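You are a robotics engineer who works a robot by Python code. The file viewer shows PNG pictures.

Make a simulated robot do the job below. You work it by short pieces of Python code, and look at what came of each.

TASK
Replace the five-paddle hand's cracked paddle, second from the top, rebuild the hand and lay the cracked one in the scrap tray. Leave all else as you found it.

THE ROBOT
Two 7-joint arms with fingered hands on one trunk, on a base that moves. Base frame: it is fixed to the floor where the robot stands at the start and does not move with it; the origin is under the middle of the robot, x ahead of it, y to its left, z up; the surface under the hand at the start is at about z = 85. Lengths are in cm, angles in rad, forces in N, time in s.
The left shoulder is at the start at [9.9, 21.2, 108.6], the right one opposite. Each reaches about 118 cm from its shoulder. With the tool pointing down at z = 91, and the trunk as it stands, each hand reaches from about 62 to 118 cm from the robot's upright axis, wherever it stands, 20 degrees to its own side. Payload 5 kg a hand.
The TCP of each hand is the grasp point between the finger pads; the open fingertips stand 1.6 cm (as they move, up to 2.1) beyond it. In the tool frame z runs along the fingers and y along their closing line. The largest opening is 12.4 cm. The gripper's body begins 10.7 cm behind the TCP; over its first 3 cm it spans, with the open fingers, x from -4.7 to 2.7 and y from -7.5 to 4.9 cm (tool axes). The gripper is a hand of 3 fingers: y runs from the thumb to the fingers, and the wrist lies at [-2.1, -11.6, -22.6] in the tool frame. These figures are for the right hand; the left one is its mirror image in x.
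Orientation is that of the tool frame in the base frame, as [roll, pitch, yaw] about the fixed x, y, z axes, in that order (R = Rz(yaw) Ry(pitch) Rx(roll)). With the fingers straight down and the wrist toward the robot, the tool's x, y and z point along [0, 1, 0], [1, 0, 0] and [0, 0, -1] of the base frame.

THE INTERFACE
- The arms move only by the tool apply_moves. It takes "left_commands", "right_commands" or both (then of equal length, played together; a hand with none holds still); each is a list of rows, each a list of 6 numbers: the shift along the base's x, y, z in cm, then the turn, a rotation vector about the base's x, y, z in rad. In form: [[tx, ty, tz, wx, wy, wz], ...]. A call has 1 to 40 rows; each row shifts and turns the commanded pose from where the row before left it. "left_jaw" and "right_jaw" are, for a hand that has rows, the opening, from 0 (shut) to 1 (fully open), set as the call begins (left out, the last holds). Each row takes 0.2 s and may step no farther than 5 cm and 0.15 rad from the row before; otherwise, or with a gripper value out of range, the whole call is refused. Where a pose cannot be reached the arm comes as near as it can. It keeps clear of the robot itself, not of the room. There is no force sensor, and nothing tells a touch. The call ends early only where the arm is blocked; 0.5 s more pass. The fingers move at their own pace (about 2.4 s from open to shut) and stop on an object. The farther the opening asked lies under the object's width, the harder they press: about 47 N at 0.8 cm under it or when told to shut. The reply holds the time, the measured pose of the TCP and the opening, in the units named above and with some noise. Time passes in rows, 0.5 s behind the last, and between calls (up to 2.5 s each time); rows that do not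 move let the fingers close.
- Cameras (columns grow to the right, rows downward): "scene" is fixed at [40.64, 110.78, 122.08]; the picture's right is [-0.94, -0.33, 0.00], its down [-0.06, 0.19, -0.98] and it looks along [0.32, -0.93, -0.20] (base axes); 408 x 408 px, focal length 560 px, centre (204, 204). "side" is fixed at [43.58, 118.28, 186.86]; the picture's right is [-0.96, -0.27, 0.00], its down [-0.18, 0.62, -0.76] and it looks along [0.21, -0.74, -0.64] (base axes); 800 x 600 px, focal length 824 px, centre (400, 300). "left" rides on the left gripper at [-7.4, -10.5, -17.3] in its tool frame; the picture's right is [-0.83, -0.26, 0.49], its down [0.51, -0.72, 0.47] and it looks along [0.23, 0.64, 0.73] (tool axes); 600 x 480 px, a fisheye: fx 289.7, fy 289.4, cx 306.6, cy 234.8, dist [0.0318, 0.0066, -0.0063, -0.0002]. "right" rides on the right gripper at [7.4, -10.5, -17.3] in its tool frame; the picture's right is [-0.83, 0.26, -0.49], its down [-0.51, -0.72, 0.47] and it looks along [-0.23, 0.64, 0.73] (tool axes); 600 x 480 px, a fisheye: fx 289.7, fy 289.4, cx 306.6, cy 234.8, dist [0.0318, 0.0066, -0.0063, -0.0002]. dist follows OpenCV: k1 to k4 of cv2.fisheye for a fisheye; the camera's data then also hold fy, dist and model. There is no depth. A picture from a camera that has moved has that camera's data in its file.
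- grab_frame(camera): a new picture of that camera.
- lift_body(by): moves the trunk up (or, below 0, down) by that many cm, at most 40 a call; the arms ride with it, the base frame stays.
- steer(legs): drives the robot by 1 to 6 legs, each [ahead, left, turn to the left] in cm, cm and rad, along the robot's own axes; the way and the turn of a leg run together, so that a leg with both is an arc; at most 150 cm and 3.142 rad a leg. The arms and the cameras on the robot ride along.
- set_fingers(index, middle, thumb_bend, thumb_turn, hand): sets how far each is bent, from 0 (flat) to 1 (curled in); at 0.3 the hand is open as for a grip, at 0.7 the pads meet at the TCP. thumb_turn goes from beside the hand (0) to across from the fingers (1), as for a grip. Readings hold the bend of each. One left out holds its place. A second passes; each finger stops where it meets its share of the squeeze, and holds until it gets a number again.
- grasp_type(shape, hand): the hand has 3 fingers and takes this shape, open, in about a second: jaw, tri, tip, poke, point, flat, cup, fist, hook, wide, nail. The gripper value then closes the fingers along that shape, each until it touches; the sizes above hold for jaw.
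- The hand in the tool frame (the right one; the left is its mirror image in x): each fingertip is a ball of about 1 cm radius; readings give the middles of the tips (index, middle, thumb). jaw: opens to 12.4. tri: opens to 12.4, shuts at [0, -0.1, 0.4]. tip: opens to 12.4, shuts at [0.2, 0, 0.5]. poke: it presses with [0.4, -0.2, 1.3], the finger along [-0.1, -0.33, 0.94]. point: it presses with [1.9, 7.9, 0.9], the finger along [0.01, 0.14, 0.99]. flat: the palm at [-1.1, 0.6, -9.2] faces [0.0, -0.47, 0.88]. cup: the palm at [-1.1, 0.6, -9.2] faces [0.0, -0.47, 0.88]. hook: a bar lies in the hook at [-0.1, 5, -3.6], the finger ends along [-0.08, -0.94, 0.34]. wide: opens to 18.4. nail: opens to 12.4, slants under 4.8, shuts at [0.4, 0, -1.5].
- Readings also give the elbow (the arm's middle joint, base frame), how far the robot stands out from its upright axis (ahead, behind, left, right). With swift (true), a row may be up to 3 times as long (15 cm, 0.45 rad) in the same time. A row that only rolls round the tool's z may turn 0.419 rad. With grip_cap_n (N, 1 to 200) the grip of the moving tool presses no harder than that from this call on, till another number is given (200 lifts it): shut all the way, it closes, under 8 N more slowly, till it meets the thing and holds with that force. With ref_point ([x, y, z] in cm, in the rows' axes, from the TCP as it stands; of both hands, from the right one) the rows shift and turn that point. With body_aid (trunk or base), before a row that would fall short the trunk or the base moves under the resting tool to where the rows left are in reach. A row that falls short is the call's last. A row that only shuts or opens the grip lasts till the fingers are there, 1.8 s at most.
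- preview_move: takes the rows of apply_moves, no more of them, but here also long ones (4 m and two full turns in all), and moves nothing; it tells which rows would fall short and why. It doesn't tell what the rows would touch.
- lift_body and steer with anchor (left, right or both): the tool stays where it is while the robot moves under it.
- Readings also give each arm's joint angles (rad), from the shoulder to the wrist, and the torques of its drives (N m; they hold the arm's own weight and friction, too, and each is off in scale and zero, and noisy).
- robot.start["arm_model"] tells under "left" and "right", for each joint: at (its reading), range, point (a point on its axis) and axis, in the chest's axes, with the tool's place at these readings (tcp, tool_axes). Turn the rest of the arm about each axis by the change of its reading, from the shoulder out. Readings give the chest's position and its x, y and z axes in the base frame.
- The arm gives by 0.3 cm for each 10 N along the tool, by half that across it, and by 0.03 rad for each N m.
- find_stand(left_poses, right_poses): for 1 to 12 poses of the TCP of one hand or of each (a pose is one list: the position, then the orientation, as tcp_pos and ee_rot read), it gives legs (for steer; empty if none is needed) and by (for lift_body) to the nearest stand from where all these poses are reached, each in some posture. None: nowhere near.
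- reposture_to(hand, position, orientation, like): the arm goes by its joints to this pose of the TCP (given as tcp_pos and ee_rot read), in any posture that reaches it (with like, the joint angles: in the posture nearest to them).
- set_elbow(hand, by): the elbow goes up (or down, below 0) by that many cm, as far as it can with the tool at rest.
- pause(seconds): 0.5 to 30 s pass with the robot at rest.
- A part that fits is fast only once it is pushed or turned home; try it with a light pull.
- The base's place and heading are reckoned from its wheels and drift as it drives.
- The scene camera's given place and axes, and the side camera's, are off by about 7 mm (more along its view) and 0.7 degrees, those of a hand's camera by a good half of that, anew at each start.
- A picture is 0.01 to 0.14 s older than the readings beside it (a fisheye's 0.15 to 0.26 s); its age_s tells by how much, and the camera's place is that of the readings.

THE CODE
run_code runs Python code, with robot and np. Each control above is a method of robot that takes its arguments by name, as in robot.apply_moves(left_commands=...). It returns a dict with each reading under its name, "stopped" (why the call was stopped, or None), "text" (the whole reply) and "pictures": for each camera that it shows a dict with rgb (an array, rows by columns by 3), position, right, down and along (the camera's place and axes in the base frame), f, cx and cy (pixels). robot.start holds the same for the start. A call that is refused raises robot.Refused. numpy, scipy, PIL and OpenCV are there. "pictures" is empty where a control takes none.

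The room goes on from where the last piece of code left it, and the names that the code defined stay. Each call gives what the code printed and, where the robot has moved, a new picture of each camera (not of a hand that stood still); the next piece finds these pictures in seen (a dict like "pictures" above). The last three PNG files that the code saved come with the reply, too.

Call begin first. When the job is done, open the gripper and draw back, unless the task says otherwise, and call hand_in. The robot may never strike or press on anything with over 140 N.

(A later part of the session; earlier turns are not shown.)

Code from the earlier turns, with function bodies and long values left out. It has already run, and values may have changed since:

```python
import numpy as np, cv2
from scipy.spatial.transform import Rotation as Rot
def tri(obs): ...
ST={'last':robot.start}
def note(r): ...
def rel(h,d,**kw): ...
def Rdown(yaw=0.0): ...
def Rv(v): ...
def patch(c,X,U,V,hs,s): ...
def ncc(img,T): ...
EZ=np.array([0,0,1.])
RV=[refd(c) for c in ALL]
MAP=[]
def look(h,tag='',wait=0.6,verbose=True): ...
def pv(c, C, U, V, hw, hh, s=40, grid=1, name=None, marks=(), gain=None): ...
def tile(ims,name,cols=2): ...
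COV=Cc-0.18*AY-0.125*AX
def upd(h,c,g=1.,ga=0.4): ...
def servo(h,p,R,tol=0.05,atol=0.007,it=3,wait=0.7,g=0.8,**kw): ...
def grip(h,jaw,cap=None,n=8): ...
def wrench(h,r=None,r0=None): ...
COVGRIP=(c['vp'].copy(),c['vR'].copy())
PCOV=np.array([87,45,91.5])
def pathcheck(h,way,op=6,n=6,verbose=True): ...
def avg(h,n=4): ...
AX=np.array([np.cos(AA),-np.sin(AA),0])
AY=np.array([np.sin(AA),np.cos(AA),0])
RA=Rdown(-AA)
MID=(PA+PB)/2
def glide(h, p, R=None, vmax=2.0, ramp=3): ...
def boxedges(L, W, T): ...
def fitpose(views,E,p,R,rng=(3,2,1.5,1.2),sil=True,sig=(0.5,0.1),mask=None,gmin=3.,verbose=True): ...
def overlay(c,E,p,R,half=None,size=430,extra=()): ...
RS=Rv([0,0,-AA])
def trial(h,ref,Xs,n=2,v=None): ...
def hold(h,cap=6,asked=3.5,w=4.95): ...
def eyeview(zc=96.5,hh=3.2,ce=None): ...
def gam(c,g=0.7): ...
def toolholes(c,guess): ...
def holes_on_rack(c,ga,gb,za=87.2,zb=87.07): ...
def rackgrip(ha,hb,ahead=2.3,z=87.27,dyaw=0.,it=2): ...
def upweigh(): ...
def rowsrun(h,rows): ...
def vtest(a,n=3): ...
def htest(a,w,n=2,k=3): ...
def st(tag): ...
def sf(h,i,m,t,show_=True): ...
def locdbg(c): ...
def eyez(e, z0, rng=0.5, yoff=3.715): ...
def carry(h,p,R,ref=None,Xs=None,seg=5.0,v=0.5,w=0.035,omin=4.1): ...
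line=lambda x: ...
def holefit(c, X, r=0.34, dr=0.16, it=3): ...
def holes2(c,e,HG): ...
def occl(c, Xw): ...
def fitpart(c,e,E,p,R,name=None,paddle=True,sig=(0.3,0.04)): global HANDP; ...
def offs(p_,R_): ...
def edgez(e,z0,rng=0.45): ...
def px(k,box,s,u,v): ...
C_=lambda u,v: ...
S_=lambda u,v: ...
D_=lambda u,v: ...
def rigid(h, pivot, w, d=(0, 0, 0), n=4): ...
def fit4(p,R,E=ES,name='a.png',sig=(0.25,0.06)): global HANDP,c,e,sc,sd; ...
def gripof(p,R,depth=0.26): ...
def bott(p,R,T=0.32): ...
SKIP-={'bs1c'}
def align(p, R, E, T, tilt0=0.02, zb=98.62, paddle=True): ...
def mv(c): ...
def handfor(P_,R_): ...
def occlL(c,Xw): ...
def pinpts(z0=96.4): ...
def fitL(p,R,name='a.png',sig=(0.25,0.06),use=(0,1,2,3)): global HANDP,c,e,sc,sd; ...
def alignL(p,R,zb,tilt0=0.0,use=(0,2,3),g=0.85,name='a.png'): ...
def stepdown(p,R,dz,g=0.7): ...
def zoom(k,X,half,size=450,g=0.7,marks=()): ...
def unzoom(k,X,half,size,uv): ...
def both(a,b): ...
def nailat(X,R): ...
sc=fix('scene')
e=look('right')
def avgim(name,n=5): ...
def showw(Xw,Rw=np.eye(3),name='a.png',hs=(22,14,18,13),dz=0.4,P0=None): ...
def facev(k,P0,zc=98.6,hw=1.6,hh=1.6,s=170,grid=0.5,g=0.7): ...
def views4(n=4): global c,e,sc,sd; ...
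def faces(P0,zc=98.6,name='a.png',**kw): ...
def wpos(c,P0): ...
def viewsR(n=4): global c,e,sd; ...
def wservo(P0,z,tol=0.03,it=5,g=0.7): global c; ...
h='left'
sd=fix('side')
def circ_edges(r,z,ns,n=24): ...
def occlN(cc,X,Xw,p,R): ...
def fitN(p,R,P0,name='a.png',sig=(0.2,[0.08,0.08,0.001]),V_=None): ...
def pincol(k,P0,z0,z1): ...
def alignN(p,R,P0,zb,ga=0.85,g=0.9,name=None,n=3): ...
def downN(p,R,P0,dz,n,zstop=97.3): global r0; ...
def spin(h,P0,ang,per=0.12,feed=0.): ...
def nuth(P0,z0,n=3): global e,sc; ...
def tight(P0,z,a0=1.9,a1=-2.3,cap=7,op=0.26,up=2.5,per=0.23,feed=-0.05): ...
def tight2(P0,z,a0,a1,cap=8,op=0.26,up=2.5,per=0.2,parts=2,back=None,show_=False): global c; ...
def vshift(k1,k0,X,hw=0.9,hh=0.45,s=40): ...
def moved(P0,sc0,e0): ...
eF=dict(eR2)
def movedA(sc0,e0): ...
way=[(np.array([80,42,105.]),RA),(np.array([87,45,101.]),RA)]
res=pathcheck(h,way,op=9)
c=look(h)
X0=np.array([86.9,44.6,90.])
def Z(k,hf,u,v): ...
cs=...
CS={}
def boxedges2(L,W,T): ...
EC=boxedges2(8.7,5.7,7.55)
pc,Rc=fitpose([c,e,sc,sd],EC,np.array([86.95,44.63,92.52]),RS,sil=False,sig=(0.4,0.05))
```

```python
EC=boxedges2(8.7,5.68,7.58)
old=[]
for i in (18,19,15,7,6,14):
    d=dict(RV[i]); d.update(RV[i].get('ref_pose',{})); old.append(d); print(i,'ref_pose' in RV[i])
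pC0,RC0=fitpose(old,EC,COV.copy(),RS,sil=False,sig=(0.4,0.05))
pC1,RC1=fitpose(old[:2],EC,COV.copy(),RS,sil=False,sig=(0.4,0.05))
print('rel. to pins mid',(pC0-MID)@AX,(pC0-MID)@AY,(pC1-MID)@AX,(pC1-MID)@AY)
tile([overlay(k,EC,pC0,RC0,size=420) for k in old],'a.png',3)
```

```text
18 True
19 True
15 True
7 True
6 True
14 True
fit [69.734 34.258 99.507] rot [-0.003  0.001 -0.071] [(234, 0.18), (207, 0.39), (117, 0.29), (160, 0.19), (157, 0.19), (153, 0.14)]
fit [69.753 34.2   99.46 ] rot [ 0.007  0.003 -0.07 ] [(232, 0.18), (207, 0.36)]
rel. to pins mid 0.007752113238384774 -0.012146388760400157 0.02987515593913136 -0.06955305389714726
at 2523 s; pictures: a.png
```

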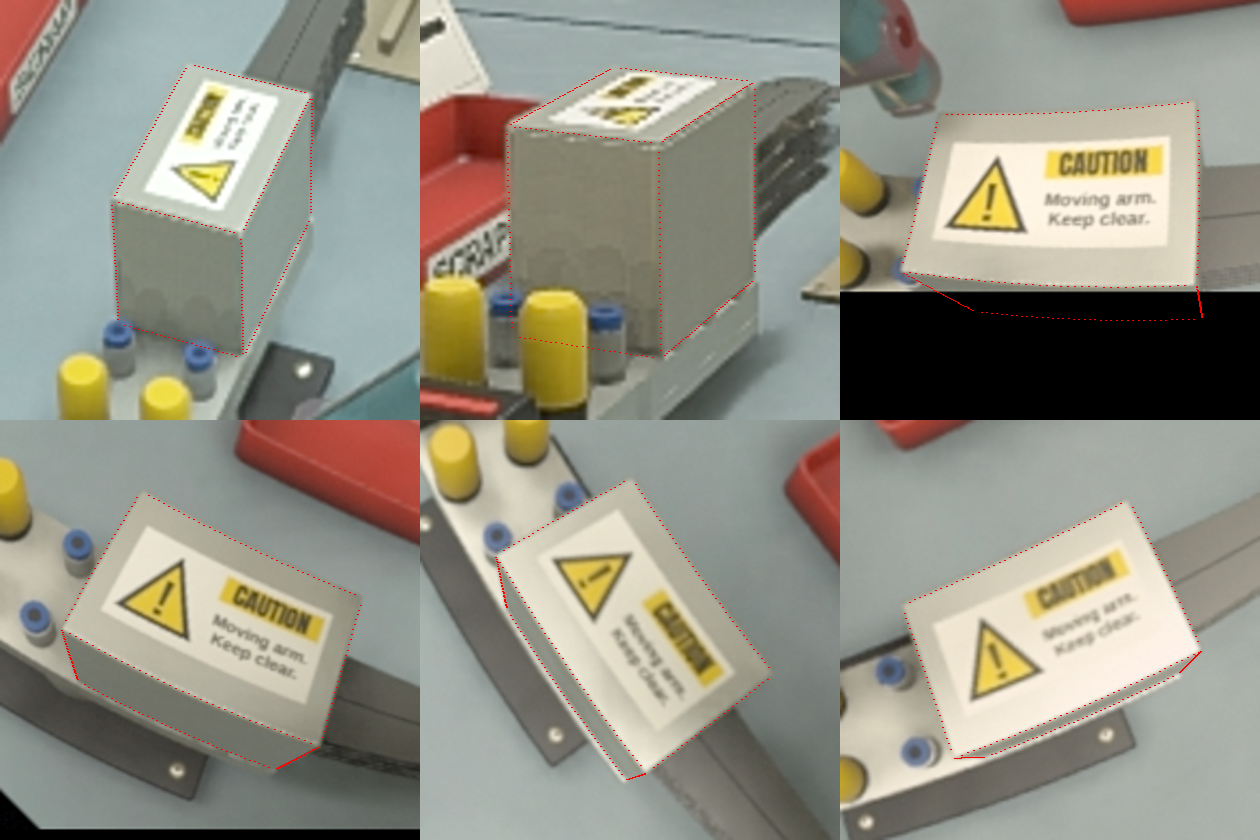

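```python
SKIP.add('cov')
pc,Rc=fitpose([c,e,sc,sd],EC,pc,RS,sil=False,sig=(0.4,0.05))
RAc=Rdown(-0.065); gp=pc+0.35*AY+[0,0,-1.1]
glide(h,gp+[0,0,3.2],RAc,vmax=1.5); c=look(h); upd(h,c,1.0,0.6)
c=servo(h,gp,RAc,step=0.7,tol=0.07,it=2); r0=avg(h,2)
grip(h,0.5,200,n=4); grip(h,0.47,4,n=3); grip(h,0.43,4,n=3); grip(h,0.38,8,n=4); grip(h,0.34,16,n=4)
c=look(h); print(np.round(wrench(h,ST['last'],r0),1))
def occlC(cc,Xw):
    T=c['tips']; S=[np.r_[t,1.2] for t in T]+[np.r_[t+[0,0.8,-0.8],1.2] for t in T[:2]]+[np.r_[t+[0,1.6,-1.7],1.3] for t in T[:2]]+[np.r_[t+[0,2.2,-3.6],1.3] for t in T[:2]]+[np.r_[T[2]+[0,-0.4,-1],1.3],np.r_[T[2]+[0,-0.7,-2.1],1.6],np.r_[T[2]+[0,-0.8,-4],1.5],np.r_[T[2]+[0,-0.9,-6.3],2.2],[0,-3.8,-8,2.5],[0,-3.2,-10,2.6]]
    S=np.array(S); W=c['vp']+S[:,:3]@c['vR'].T; o=cc['position']; D=Xw-o; L=np.linalg.norm(D,axis=1); D=D/L[:,None]
    t=np.clip(D@(W-o).T,0,L[:,None]); d=np.linalg.norm(o+t[...,None]*D[:,None,:]-W[None],axis=2); return (d>S[:,3]).all(1)
def fitC(p,R,name='a.png',n=2,use=(0,1,2,3)):
    views4(n); V_=[c,e,sc,sd]
    p,R=fitpose([V_[i] for i in use],EC,p,R,sil=False,sig=(0.3,0.04),mask=lambda k,cc,X,Xw: occlC(cc,Xw),verbose=False)
    b=p+R@[0,0,-7.58]; w=Rot.from_matrix(R@RS.T).as_rotvec()
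    print('  cover top',np.round([(p-MID)@AX,(p-MID)@AY,p[2]],2),'bottom',np.round([(b-MID)@AX,(b-MID)@AY,b[2]],2),'turn',np.round(w,3),'in hand',np.round(c['vR'].T@(p-c['vp']),2))
    if name: tile([overlay(k,EC,p,R,size=500) for k in V_],name)
    return p,R
pc,Rc=fitC(pc,Rc,None); upd(h,c,1.0,0.5)
rel(h,[0,0,1.0],n=4,quiet=True); pc,Rc=fitC(pc+[0,0,1.0],Rc)
```

```text
fit [86.93  44.677 92.541] rot [-0.007 -0.003 -0.064] [(188, 0.27), (178, 0.32), (235, 0.2), (238, 0.21)]
loc left 4 res 0.08 tcp [86.969 45.073 94.587] vis-read [-0.   -0.03 -0.02] [-0.001  0.    -0.   ]
 servo left n 4 err [ 0.045 -0.086  0.009] [-0.001 -0.004  0.003] read-vis [ 0.01 -0.03  0.04]
 servo left n 4 err [ 0.013  0.026 -0.002] [-0.002 -0.005  0.002] read-vis [-0.03  0.03 -0.01]
grip left open 6.15 tips [[-0.74, 4.02, 0.5], [1.62, 3.99, 0.53], [0.02, -4.12, 0.29]] bend [0.5, 0.5, 0.5, 1.0] pos [86.94, 45.08, 91.43]
grip left open 5.83 tips [[-0.76, 3.89, 0.51], [1.55, 3.87, 0.55], [0.0, -3.98, 0.39]] bend [0.51, 0.51, 0.51, 1.0] pos [86.97, 45.07, 91.43]
grip left open 5.47 tips [[-0.75, 3.66, 0.34], [1.64, 3.68, 0.46], [-0.06, -3.76, 0.43]] bend [0.53, 0.52, 0.53, 1.0] pos [86.94, 45.07, 91.43]
grip left open 5.37 tips [[-0.84, 3.65, 0.51], [1.64, 3.68, 0.46], [0.04, -3.72, 0.32]] bend [0.53, 0.52, 0.53, 1.0] pos [86.81, 45.05, 91.47]
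grip left open 5.14 tips [[-0.88, 3.56, 0.52], [1.64, 3.63, 0.47], [-0.05, -3.74, 0.46]] bend [0.53, 0.53, 0.54, 1.0] pos [86.82, 45.05, 91.47]
loc left 4 res 0.04 tcp [86.892 45.035 91.415] vis-read [ 0.07 -0.01 -0.05] [-0.001  0.     0.001]
[ 0.8 -0.2  0.  -0.1  0.3 -0.1]
hand [86.893 45.034 91.416] open 5.14 F [-0.3  0.2 -0.2]
  cover top [16.37 11.57 92.58] bottom [16.38 11.51 85.  ] turn [-0.008 -0.     0.006] in hand [-0.35 -0.01 -1.16]
hand [86.947 45.005 92.364] open 5.15 F [ 0.  -0.3  1.3]
  cover top [16.41 11.56 93.54] bottom [16.43 11.35 85.96] turn [-0.028 -0.001  0.005] in hand [-0.34 -0.02 -1.17]
at 2538 s; pictures: scene, left, side, a.png
```

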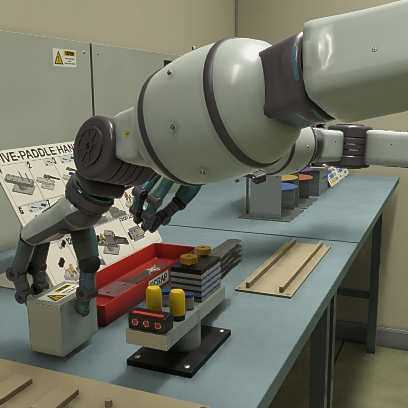

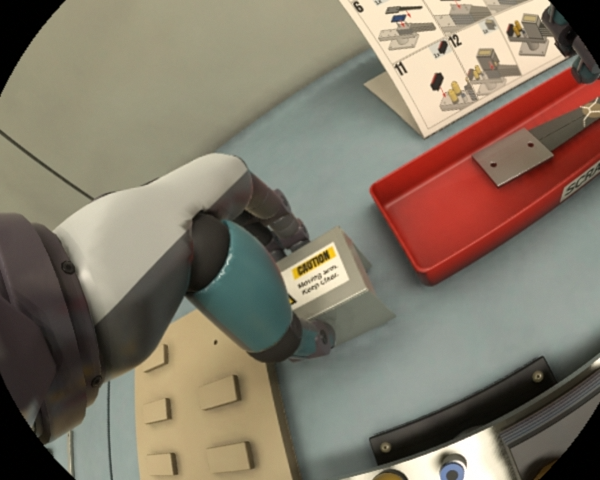

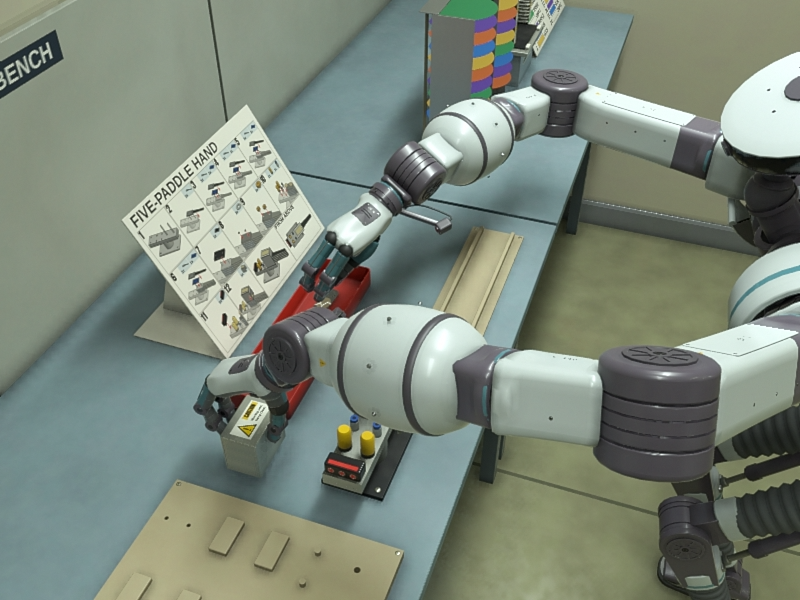

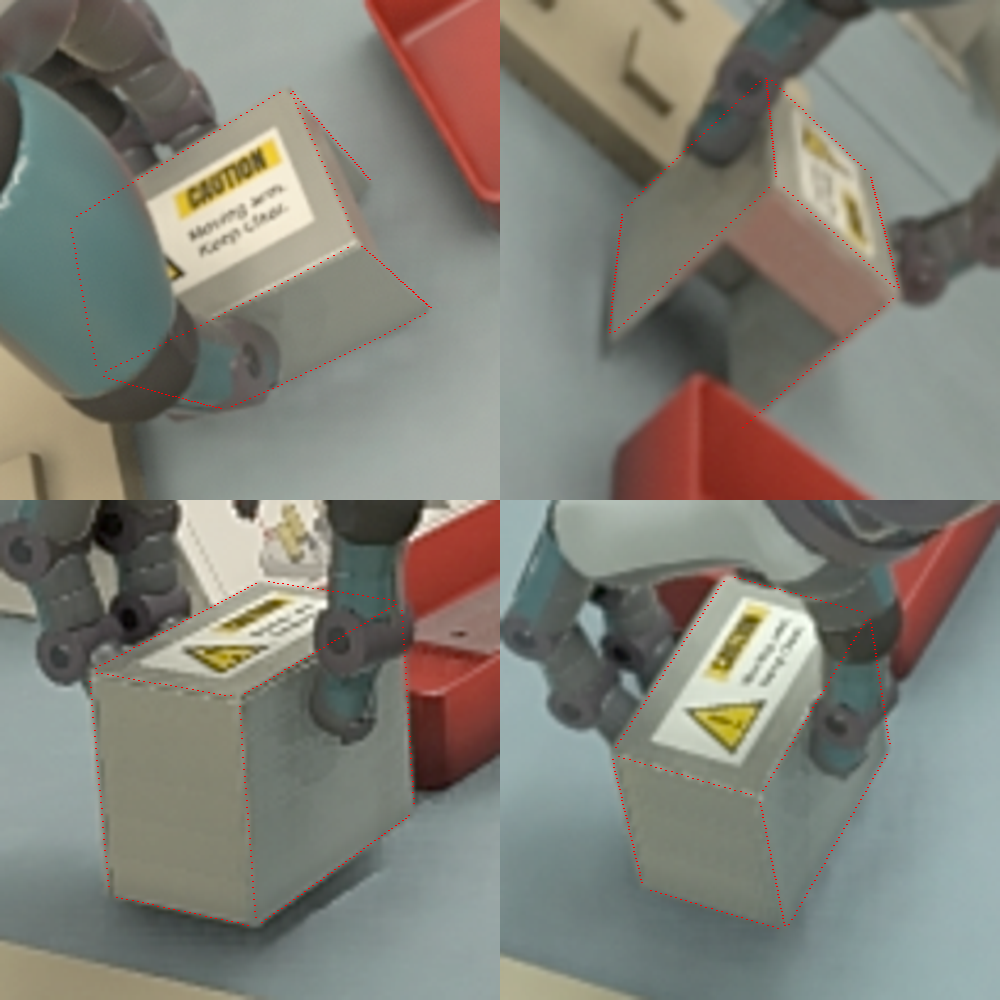

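```python
ref=c; CT=c['vR'].T@(pc-c['vp']); RCT=c['vR'].T@Rc; XC=[c['vR'].T@(pc+Rc@[0.9,-2.5,0]-c['vp'])]
upd(h,c,1.0,0.5)
way=[(np.array([86.5,44.6,99.]),RAc),(np.array([84.5,43,106.6]),RAc),(MID+0.35*AY+[0,0,106.8],RA)]
res=pathcheck(h,way,op=6); assert res[:,1].min()>1 and res[:,2].max()<0.05
for p1,R1_ in way[:2]: carry(h,p1,R1_,ref,XC,v=0.7,seg=8,omin=4.6)
c=look(h); upd(h,c,1.0,0.6)
carry(h,*way[2],ref,XC,v=0.7,seg=7,omin=4.6)
c=look(h); upd(h,c,1.0,0.6); r0=avg(h,2)
pc,Rc=fitC(c['vp']+c['vR']@CT,c['vR']@RCT,n=3)
```

```text
leg box -0.8 other 15.8 ik 0.00 [-0.13  2.2   0.64  1.53  1.8  -0.76  0.38]
  leg box 5.9 other 18.1 ik 0.00 [-0.03  2.21  0.66  1.55  1.84 -0.88  0.38]
  leg box 6.9 other 12.6 ik 0.00 [ 0.27  2.07  0.57  2.02  1.64 -0.98  0.73]
  carry 2540.3 [86.41, 44.64, 98.86] 5.15 [(1.0, 0.004, 0.02)]
  carry 2541.9 [85.44, 43.74, 102.85] 5.09 [(0.97, 0.065, 0.26)]
  carry 2543.5 [84.47, 43.14, 106.47] 5.12 [(1.0, 0.017, 0.07)]
loc left 11 res 0.06 tcp [ 84.425  43.102 106.478] vis-read [-0.07 -0.05  0.06] [-0.003  0.    -0.   ]
  carry 2546.3 [79.54, 40.38, 106.63] 5.12 [(1.0, 0.013, 0.08)]
  carry 2548.4 [74.73, 37.5, 106.71] 5.09 [(0.98, 0.033, -0.16)]
  carry 2550.4 [69.92, 34.77, 106.77] 5.09 [(0.98, 0.031, -0.13)]
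loc left 19 res 0.09 tcp [ 69.925  34.717 106.741] vis-read [-0.02 -0.05 -0.02] [-0.001  0.     0.   ]
hand [ 69.918  34.724 106.746] open 5.0 F [-0.6  1.6 -0.4]
  cover top [  0.19   0.08 107.89] bottom [  0.05   0.1  100.31] turn [ 0.004  0.019 -0.003] in hand [-0.38  0.03 -1.14]
at 2553 s; pictures: scene, left, side, a.png
```

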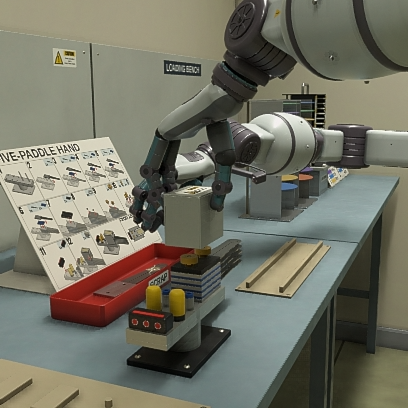

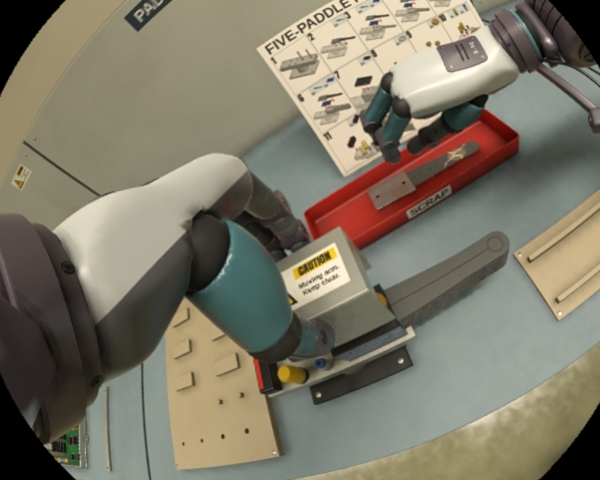

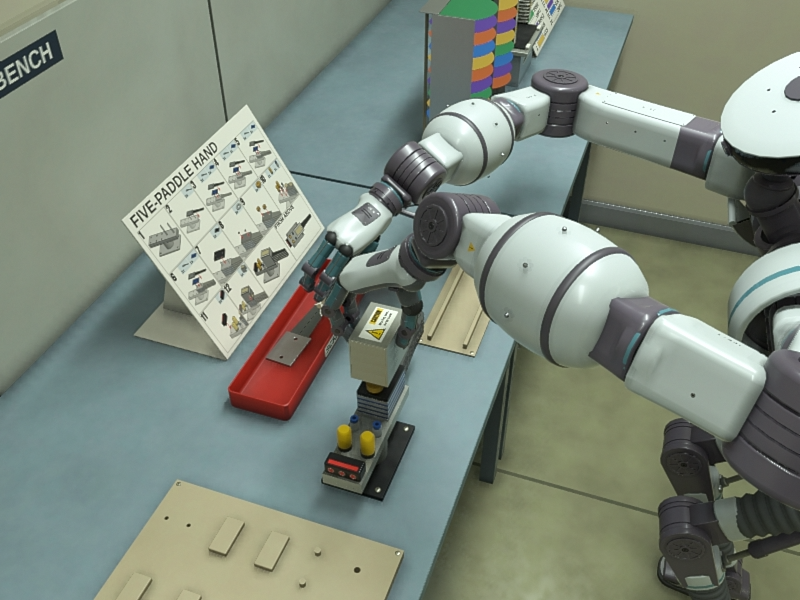

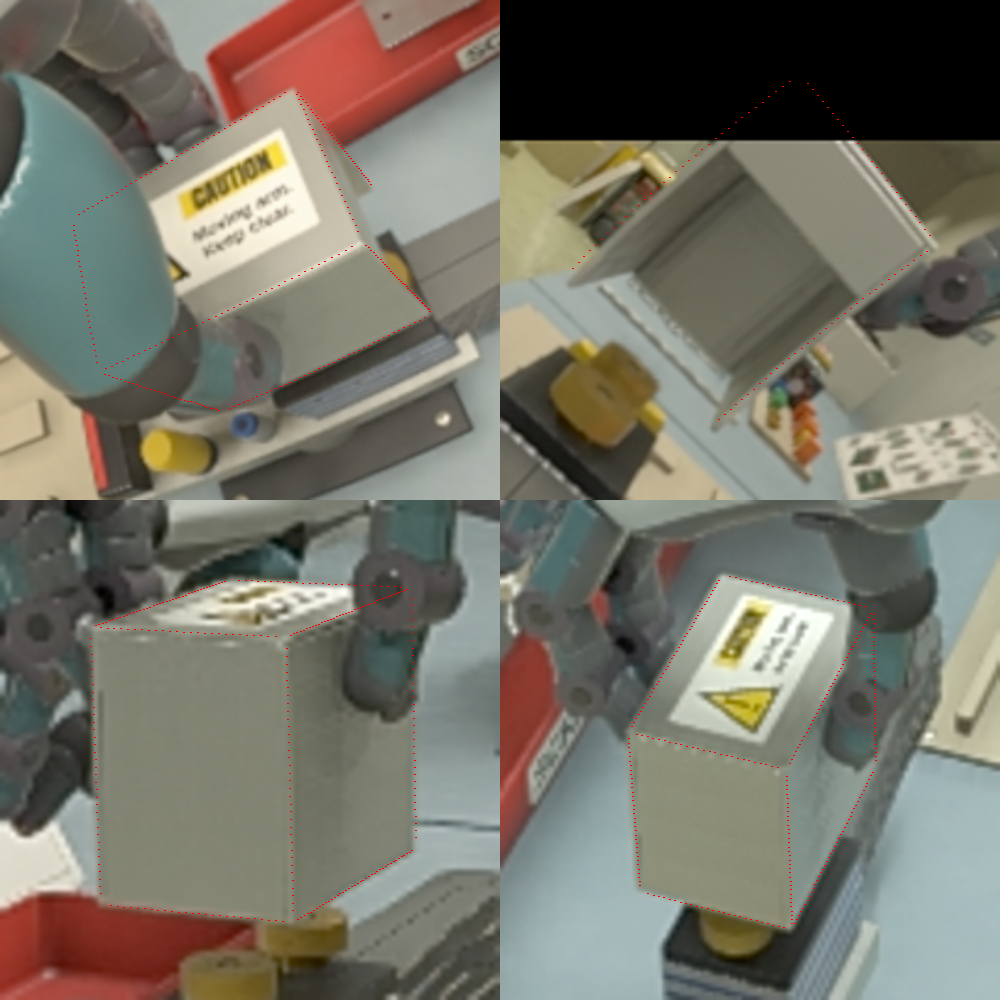

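```python
eF['position']=np.array(eF['position'])-0.12*AX
TGT=MID+0.015*AX-0.03*AY
def alignC(p,R,zb,ga=0.8,g=0.85,name=None,v=0.4,use=(0,2,3)):
    b=p+R@[0,0,-7.58]; w=Rot.from_matrix(RS@R.T).as_rotvec()*ga; d=np.r_[g*(TGT[:2]-b[:2]),zb-b[2]]
    rigid(h,b,w,d,n=max(2,int(np.ceil(abs(d[2])/v))))
    return fitC(b+Rv(w)@(p-b)+d,Rv(w)@R,name,use=use)
pc,Rc=alignC(pc,Rc,98.6)
pc,Rc=alignC(pc,Rc,97.35,ga=0.5,name='a.png')
tile([pv(e,MID-4.3*AY+[0,0,97],AX,EZ,4,3,s=75,grid=1,gain=0.7),pv(sc,MID+4.3*AY+[0,0,97],-AX,EZ,4,3,s=75,grid=1,gain=0.7)],'b.png')
```

```text
hand [ 69.72   34.588 105.051] open 5.0 F [-0.7 -1.1 -0.5]
  cover top [ -0.01  -0.06 106.17] bottom [ 0.   -0.03 98.59] turn [ 0.004 -0.003  0.003] in hand [-0.38  0.03 -1.12]
hand [ 69.759  34.614 103.95 ] open 5.0 F [-1.8 -0.4 -1.3]
  cover top [  0.02  -0.03 105.05] bottom [ 0.11  0.05 97.47] turn [ 0.01  -0.012  0.005] in hand [-0.38  0.03 -1.1 ]
at 2556 s; pictures: scene, left, side, a.png, b.png
```

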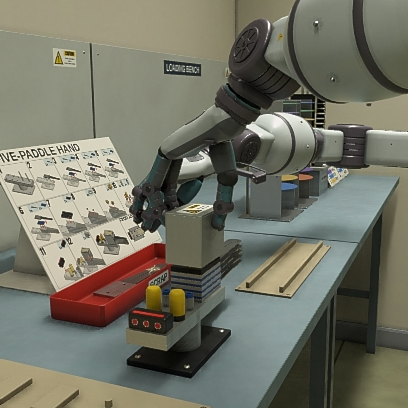

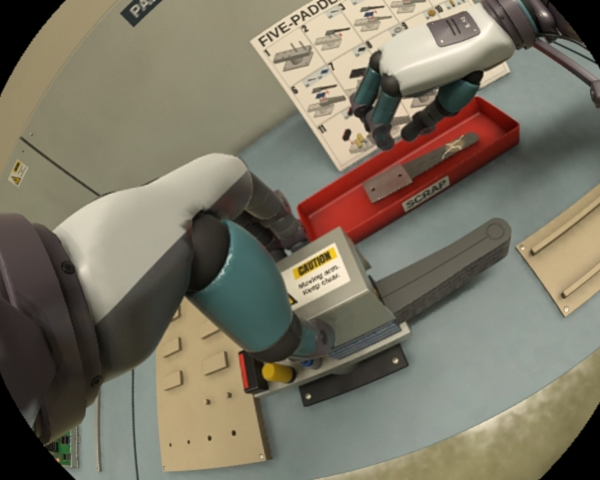

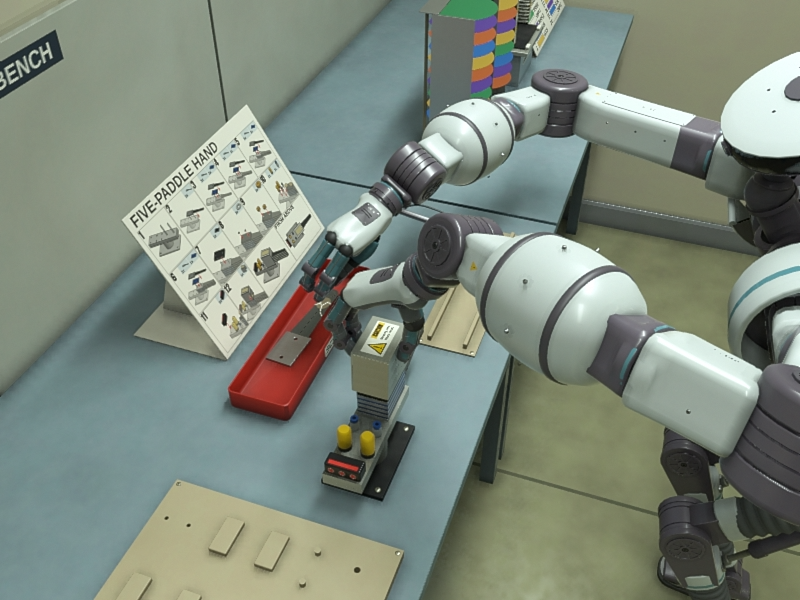

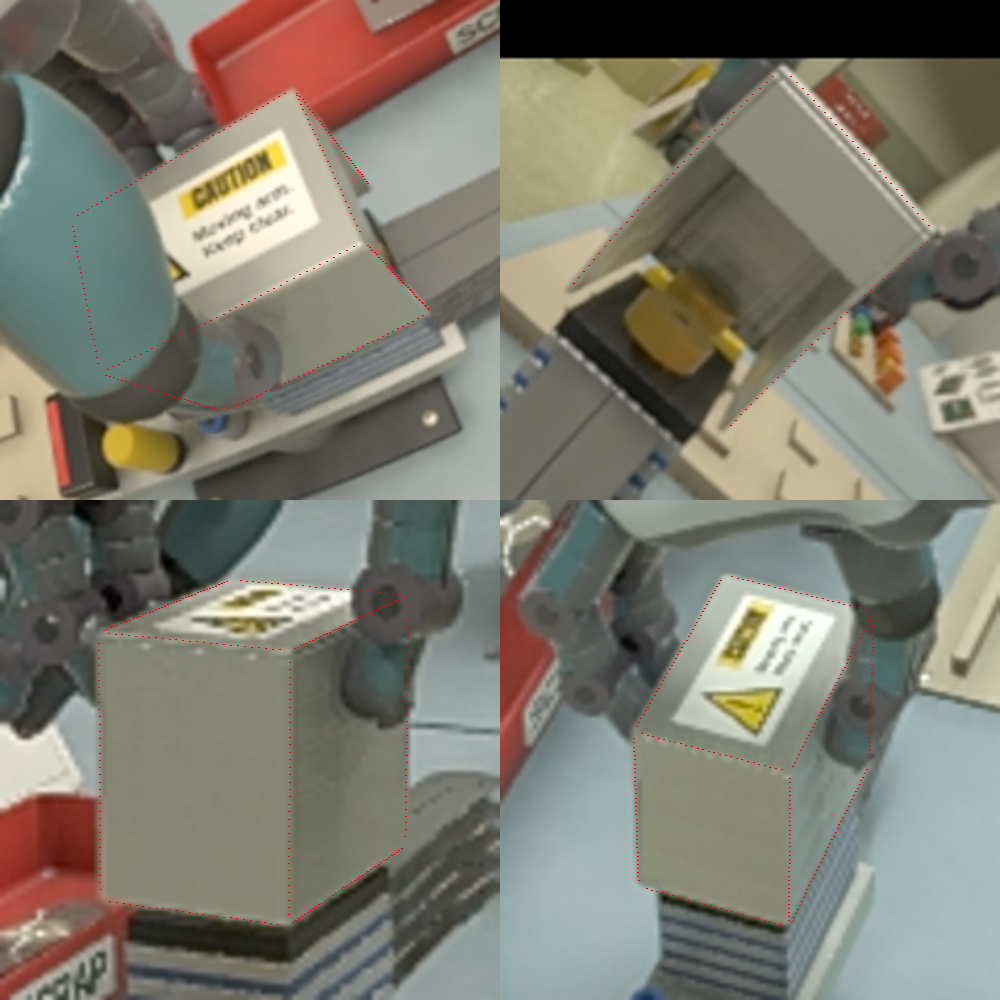

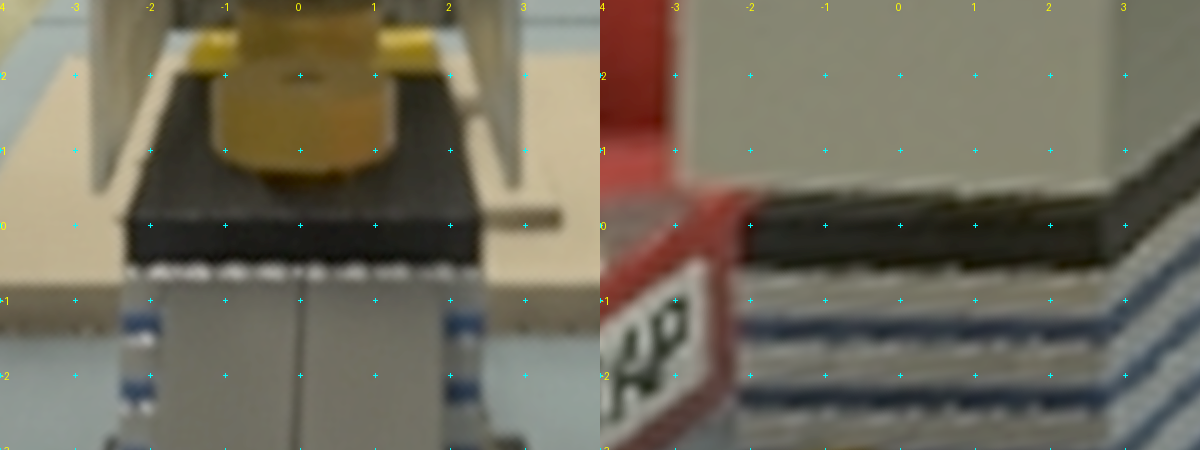

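```python
r0=avg(h,2)
for k in range(16):
    zb=(pc+Rc@[0,0,-7.58])[2]; dz=0.3 if (zb>96.3 or zb<93.2) else 0.55
    rp=ST['last']; ih0=(c['vR'].T@(pc-c['vp']))[2]; z0=c['vp'][2]
    pc,Rc=alignC(pc,Rc,max(zb-dz,92.0),ga=0.4,g=0.6)
    F=wrench(h,ST['last'],r0); ih=(c['vR'].T@(pc-c['vp']))[2]
    if F[2]<-3.5 or ih<-1.28 or (pc+Rc@[0,0,-7.58])[2]<92.1: break
    if abs(F[2])<1.5 and k%3==2: r0=avg(h,2)
pc,Rc=fitC(pc,Rc,use=(0,2,3))
```

```text
hand [ 69.711  34.563 103.592] open 5.07 F [ 1.2 -0.6 -0. ]
  cover top [ -0.04  -0.08 104.71] bottom [-0.05 -0.1  97.13] turn [-0.002  0.001  0.011] in hand [-0.38  0.01 -1.11]
hand [ 69.723  34.561 103.276] open 5.06 F [-1.1  0.4  0.6]
  cover top [ -0.03  -0.06 104.4 ] bottom [ 0.   -0.08 96.82] turn [-0.003 -0.005 -0.004] in hand [-0.36  0.   -1.12]
hand [ 69.767  34.595 102.957] open 5.11 F [ 1.2 -0.4  0.6]
  cover top [  0.01  -0.05 104.1 ] bottom [ 0.03 -0.05 96.52] turn [-0.    -0.002  0.002] in hand [-0.38  0.01 -1.14]
hand [ 69.785  34.596 102.726] open 5.11 F [-1.7  0.2 -0. ]
  cover top [  0.02  -0.05 103.87] bottom [ 0.05 -0.05 96.29] turn [-0.    -0.004  0.006] in hand [-0.39 -0.   -1.14]
hand [ 69.775  34.659 102.131] open 5.11 F [-2.2  0.8  0.2]
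  cover top [  0.04  -0.04 103.23] bottom [ 0.06 -0.01 95.65] turn [ 0.004 -0.003  0.012] in hand [-0.44  0.03 -1.1 ]
hand [ 69.699  34.676 101.552] open 4.67 F [ 0.5 -1.6 -0.2]
  cover top [ -0.12   0.04 102.59] bottom [-0.02 -0.07 95.01] turn [-0.015 -0.012 -0.016] in hand [-0.36 -0.05 -1.04]
hand [ 69.84   34.662 100.995] open 4.67 F [-2.6  1.8  0.5]
  cover top [  0.04   0.07 102.09] bottom [ 0.1  -0.01 94.51] turn [-0.012 -0.007 -0.007] in hand [-0.33 -0.04 -1.1 ]
hand [ 69.79   34.594 100.48 ] open 4.67 F [-1.2  1.   0.7]
  cover top [  0.06   0.02 101.43] bottom [-0.2  -0.17 93.86] turn [-0.022  0.036 -0.004] in hand [-0.31  0.02 -0.95]
hand [69.882 34.646 99.95 ] open 4.59 F [-2.9  1.7 -0.3]
  cover top [  0.15   0.07 100.67] bottom [ 0.04 -0.17 93.09] turn [-0.031  0.017 -0.006] in hand [-0.31  0.03 -0.72]
hand [69.788 34.669 99.683] open 4.59 F [ 1.6 -0.4 -0.1]
  cover top [  0.03   0.07 100.47] bottom [ 0.05 -0.03 92.9 ] turn [-0.014 -0.002  0.007] in hand [-0.31  0.01 -0.8 ]
hand [69.736 34.607 99.344] open 4.59 F [-1.2  1.  -0.1]
  cover top [ -0.     0.01 100.12] bottom [ 0.02 -0.03 92.54] turn [-0.005 -0.003  0.006] in hand [-0.31  0.02 -0.79]
hand [69.755 34.59  99.06 ] open 4.59 F [-0.1  1.3  0.1]
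  cover top [ 0.03 -0.01 99.81] bottom [ 0.05 -0.06 92.23] turn [-0.006 -0.002 -0.001] in hand [-0.31  0.04 -0.76]
hand [69.754 34.567 98.892] open 4.59 F [-2.2  0.3 -0.4]
  cover top [ 0.02 -0.04 99.67] bottom [ 0.05 -0.05 92.09] turn [-0.002 -0.004 -0.002] in hand [-0.31  0.03 -0.79]
hand [69.757 34.568 98.894] open 4.59 F [-0.6  0.3 -0.2]
  cover top [ 0.02 -0.04 99.69] bottom [ 0.05 -0.03 92.11] turn [ 0.001 -0.005 -0.001] in hand [-0.31  0.02 -0.81]
at 2579 s; pictures: scene, left, side, a.png
```

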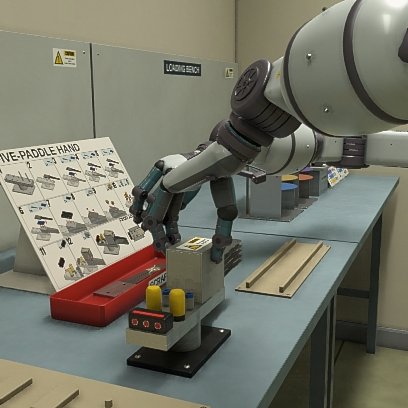

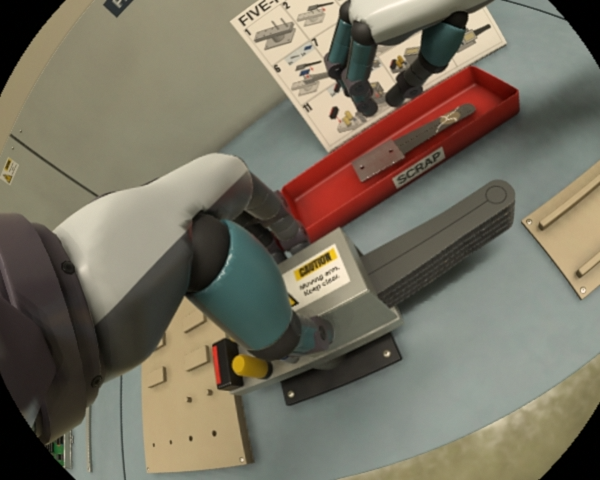

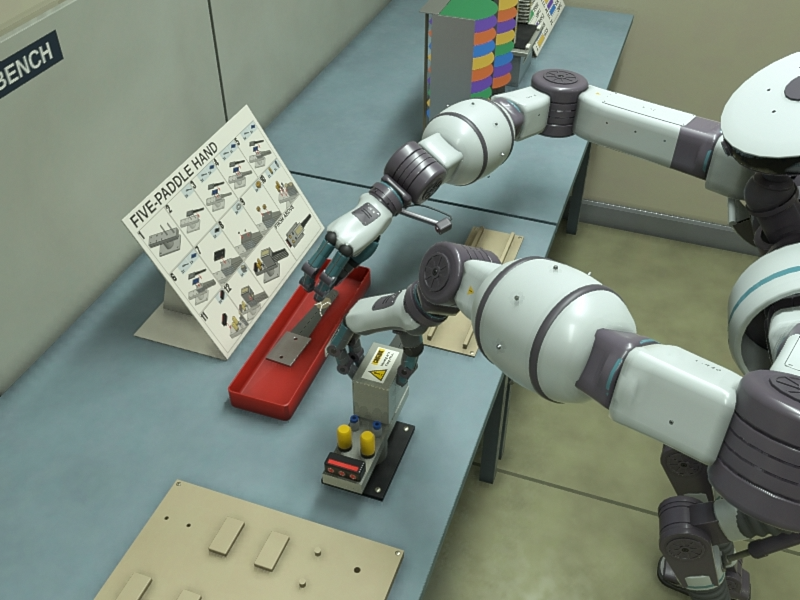

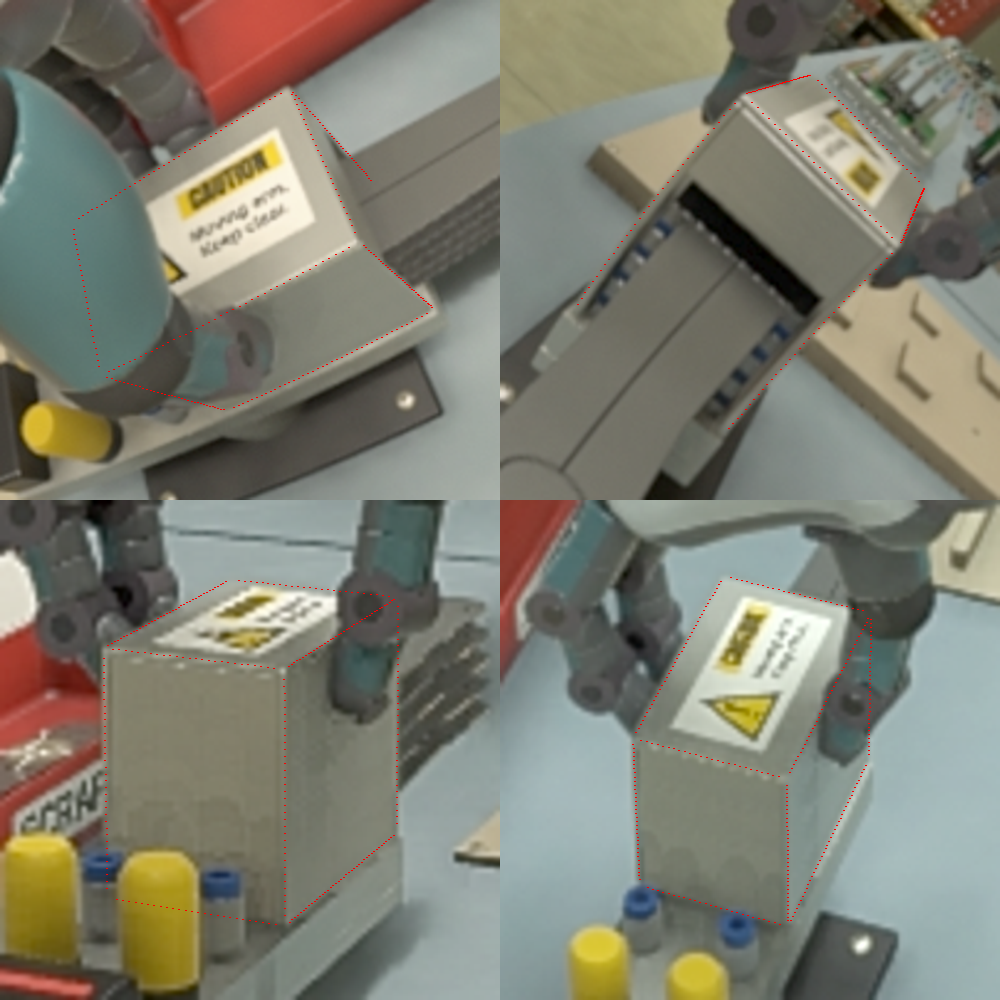

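```python
r0=avg(h,3)
for k in range(8):
    rel(h,[0,0,-0.1],quiet=True,n=2); pc,Rc=fitC(pc-[0,0,0.03],Rc,None,use=(0,2,3)); F=wrench(h,ST['last'],r0)
    if F[2]<-10: break
pc,Rc=fitC(pc,Rc,use=(0,2,3),n=4)
```

```text
hand [69.73  34.55  98.792] open 4.59 F [ 1.8 -0.8 -1.1]
  cover top [ 0.05 -0.02 99.42] bottom [-0.06 -0.18 91.84] turn [-0.019  0.016 -0.01 ] in hand [-0.28  0.08 -0.64]
hand [69.739 34.579 98.762] open 4.59 F [-0.8 -0.2 -3.7]
  cover top [ 0.05  0.01 99.42] bottom [-0.06 -0.1  91.85] turn [-0.014  0.015 -0.003] in hand [-0.28  0.07 -0.67]
hand [69.751 34.601 98.76 ] open 4.6 F [-2.4 -1.  -5.6]
  cover top [ 0.05  0.05 99.45] bottom [-0.06 -0.08 91.87] turn [-0.016  0.016 -0.   ] in hand [-0.26  0.06 -0.69]
hand [69.723 34.625 98.754] open 4.64 F [-2.6 -0.6 -6.1]
  cover top [ 0.04  0.06 99.43] bottom [-0.07 -0.04 91.86] turn [-0.012  0.016 -0.002] in hand [-0.27  0.09 -0.69]
hand [69.752 34.591 98.739] open 4.64 F [-2.4 -1.7 -7.8]
  cover top [ 0.05  0.04 99.47] bottom [ 0.   -0.07 91.89] turn [-0.015  0.008 -0.001] in hand [-0.26  0.07 -0.74]
hand [69.747 34.6   98.731] open 4.65 F [-1.6 -2.8 -9.3]
  cover top [ 0.06  0.05 99.43] bottom [-0.06 -0.07 91.85] turn [-0.015  0.017 -0.   ] in hand [-0.26  0.08 -0.71]
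hand [69.722 34.62  98.711] open 4.66 F [ -1.   -2.7 -11.5]
  cover top [ 0.04  0.06 99.44] bottom [-0.06 -0.04 91.86] turn [-0.012  0.014 -0.   ] in hand [-0.27  0.09 -0.73]
hand [69.723 34.619 98.709] open 4.66 F [ -1.1  -1.8 -11.5]
  cover top [ 0.04  0.06 99.44] bottom [-0.05 -0.04 91.86] turn [-0.012  0.013  0.   ] in hand [-0.26  0.09 -0.73]
at 2589 s; pictures: scene, side, a.png
```

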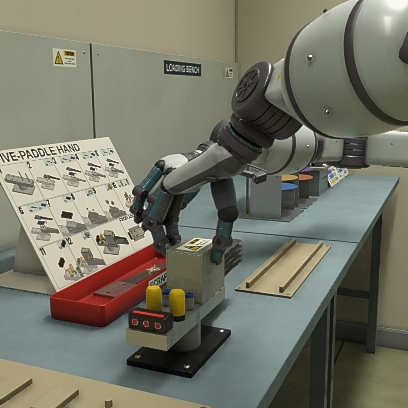

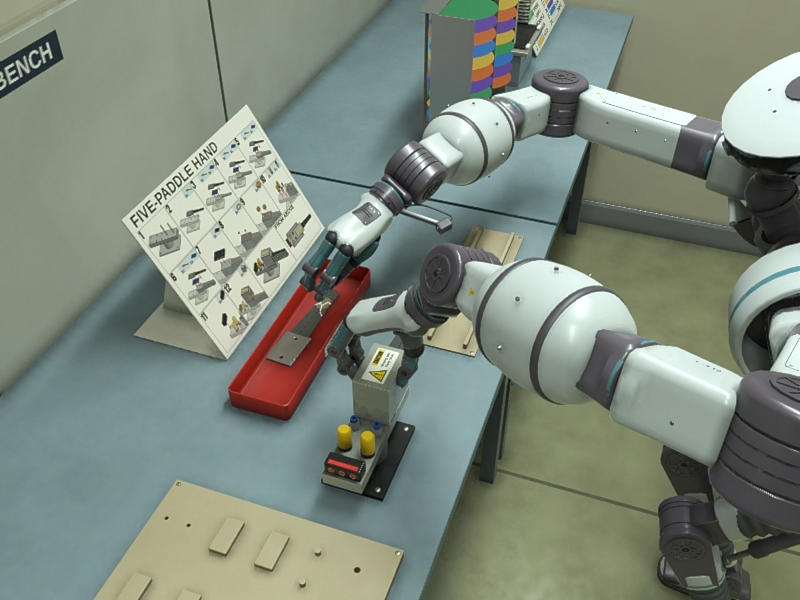

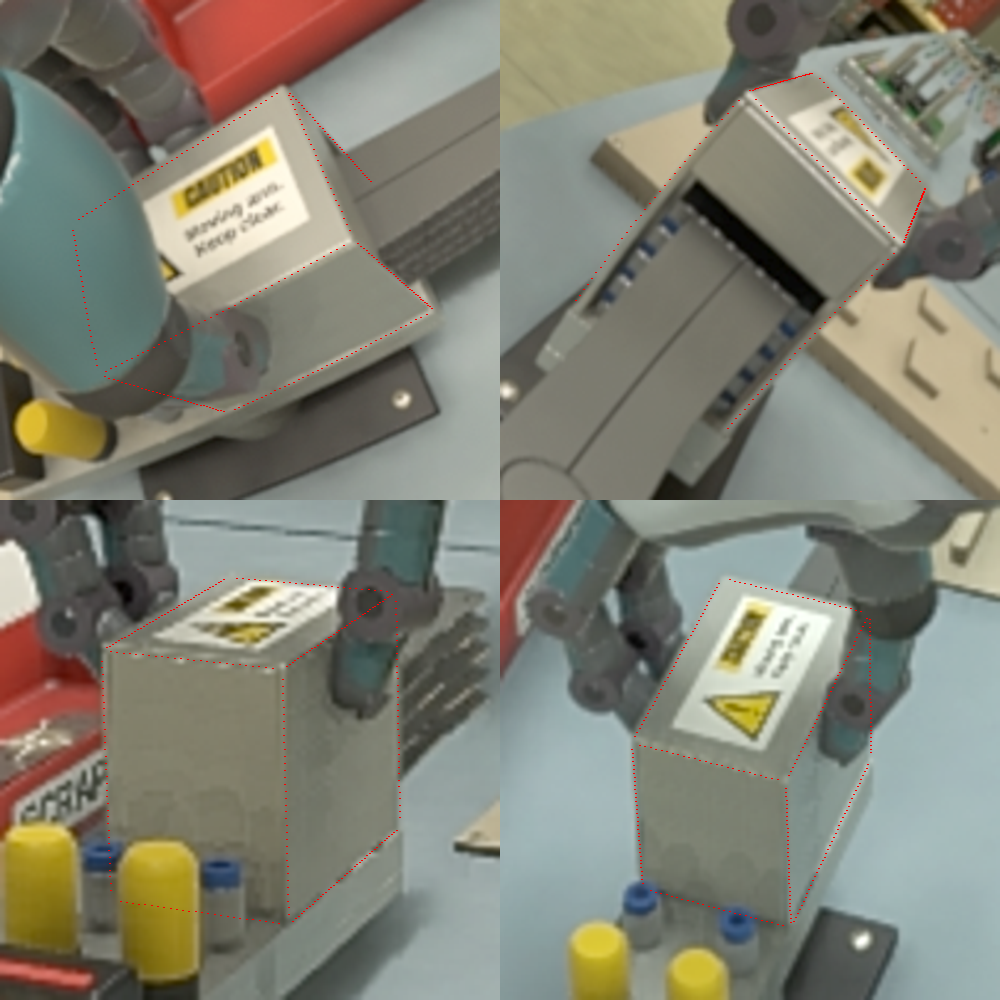

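```python
rel(h,[0,0,0.45],quiet=True,n=3)
for k in range(8):
    pc,Rc=fitC(pc,Rc,None,use=(0,2,3)); F=wrench(h,avg(h,2),r0); print('    Fz %.1f'%F[2])
    if F[2]>3.0 or pc[2]>99.62: break
    rel(h,[0,0,0.08],quiet=True,n=2)
```

```text
hand [69.756 34.608 98.754] open 4.66 F [-0.5 -2.1 -4.6]
  cover top [ 0.06  0.04 99.47] bottom [-0.   -0.13 91.9 ] turn [-0.022  0.009 -0.004] in hand [-0.27  0.07 -0.73]
    Fz -4.7
hand [69.755 34.609 98.759] open 4.66 F [-0.5 -2.  -2.4]
  cover top [ 0.06  0.05 99.44] bottom [-0.   -0.09 91.87] turn [-0.019  0.01  -0.001] in hand [-0.27  0.07 -0.69]
    Fz -2.5
hand [69.754 34.611 98.76 ] open 4.67 F [-0.4 -2.3 -2.3]
  cover top [ 0.05  0.05 99.47] bottom [ 0.01 -0.12 91.89] turn [-0.022  0.007 -0.003] in hand [-0.27  0.06 -0.72]
    Fz -2.8
hand [69.745 34.608 98.762] open 4.69 F [-0.2 -2.1 -0.7]
  cover top [ 0.05  0.05 99.44] bottom [-0.02 -0.04 91.86] turn [-0.012  0.011 -0.001] in hand [-0.26  0.07 -0.68]
    Fz -1.0
hand [69.763 34.602 98.779] open 4.67 F [ 1.5 -2.3  1. ]
  cover top [ 0.05  0.04 99.46] bottom [ 0.01 -0.12 91.88] turn [-0.02   0.007 -0.003] in hand [-0.27  0.05 -0.69]
    Fz 1.3
hand [69.748 34.652 98.797] open 4.67 F [ 1.5 -0.4  2.9]
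  cover top [ 0.04  0.06 99.47] bottom [ 0.02 -0.1  91.89] turn [-0.021  0.004 -0.001] in hand [-0.31  0.06 -0.68]
    Fz 3.8
at 2603 s; pictures: scene, side
```

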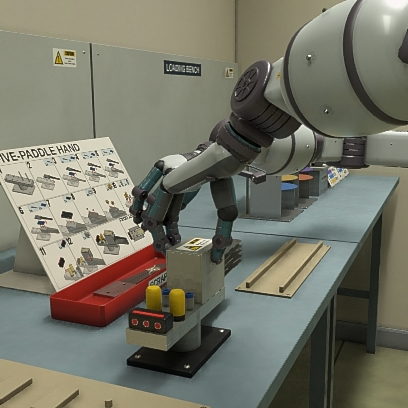

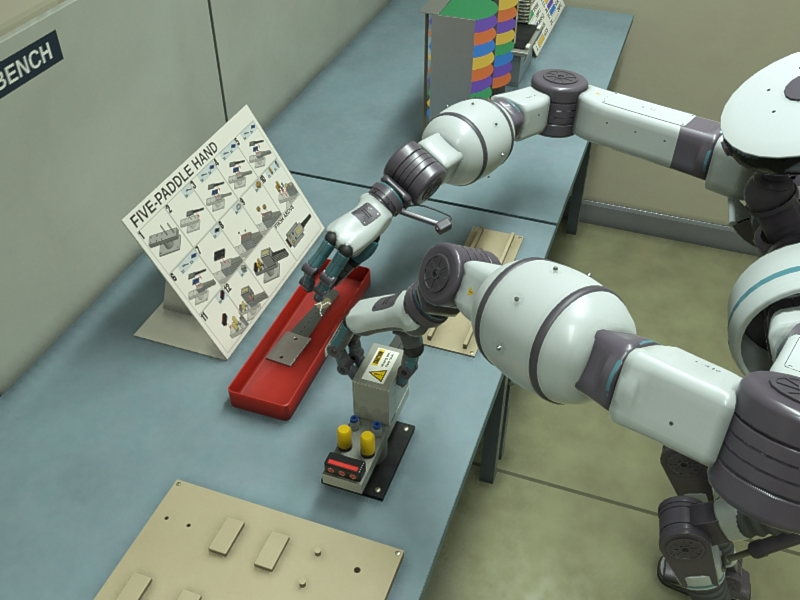

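```python
for k in range(9):
    rel(h,[0,0,-0.12],quiet=True,n=2); F=wrench(h,avg(h,1),r0)
    if F[2]<-9: break
print(k,np.round(F,1))
rel(h,[0,0,0.4],quiet=True,n=3)
grip(h,0.45,16,n=4); grip(h,0.62,200,n=5)
rel(h,[0,0,8],step=1.0,quiet=True); glide(h,[73,42,110.],RA)
pc,Rc=fitC(pc,Rc,None,n=5,use=(0,2,3))
for f in MAP:
    if f['name'] in ('lab1','lab2'):
        for k in (c,sd):
            I,ok=patch(k,f['X'],f['U'],f['V'],f['hs']+0.6,f['s']); m,dx,dy=ncc(I,f['T']); print(f['name'],k['h'],round(float(m),2),round(dx/f['s'],3),round(dy/f['s'],3))
X0=MID+[0,0,95]
tile([zoom(k,X0,75,600) for k in (old[1],sc,old[0],sd)],'a.png')
```

```text
5 [-0.4 -3.6 -9.1 -0.  -0.3  0. ]
grip left open 5.58 tips [[-0.77, 3.78, 0.45], [1.64, 3.75, 0.6], [-0.03, -3.81, 0.28]] bend [0.52, 0.52, 0.52, 1.0] pos [69.62, 34.65, 98.56]
grip left open 7.56 tips [[-0.78, 4.84, 0.61], [1.67, 4.82, 0.55], [0.03, -4.93, 0.38]] bend [0.46, 0.45, 0.45, 0.99] pos [69.61, 34.65, 98.56]
hand [ 72.895  41.96  110.004] open 7.56 F [ 7.  -3.7  2.5]
  cover top [-0.01 -0.03 99.49] bottom [-0.    0.02 91.91] turn [ 0.006 -0.001 -0.004] in hand [-7.97 -2.71 10.45]
lab1 left 0.97 -0.011 0.004
lab1 side 0.91 0.033 -0.019
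lab2 left 0.97 -0.032 0.0
lab2 side 0.65 -0.028 -0.001
at 2618 s; pictures: scene, left, side, a.png
```

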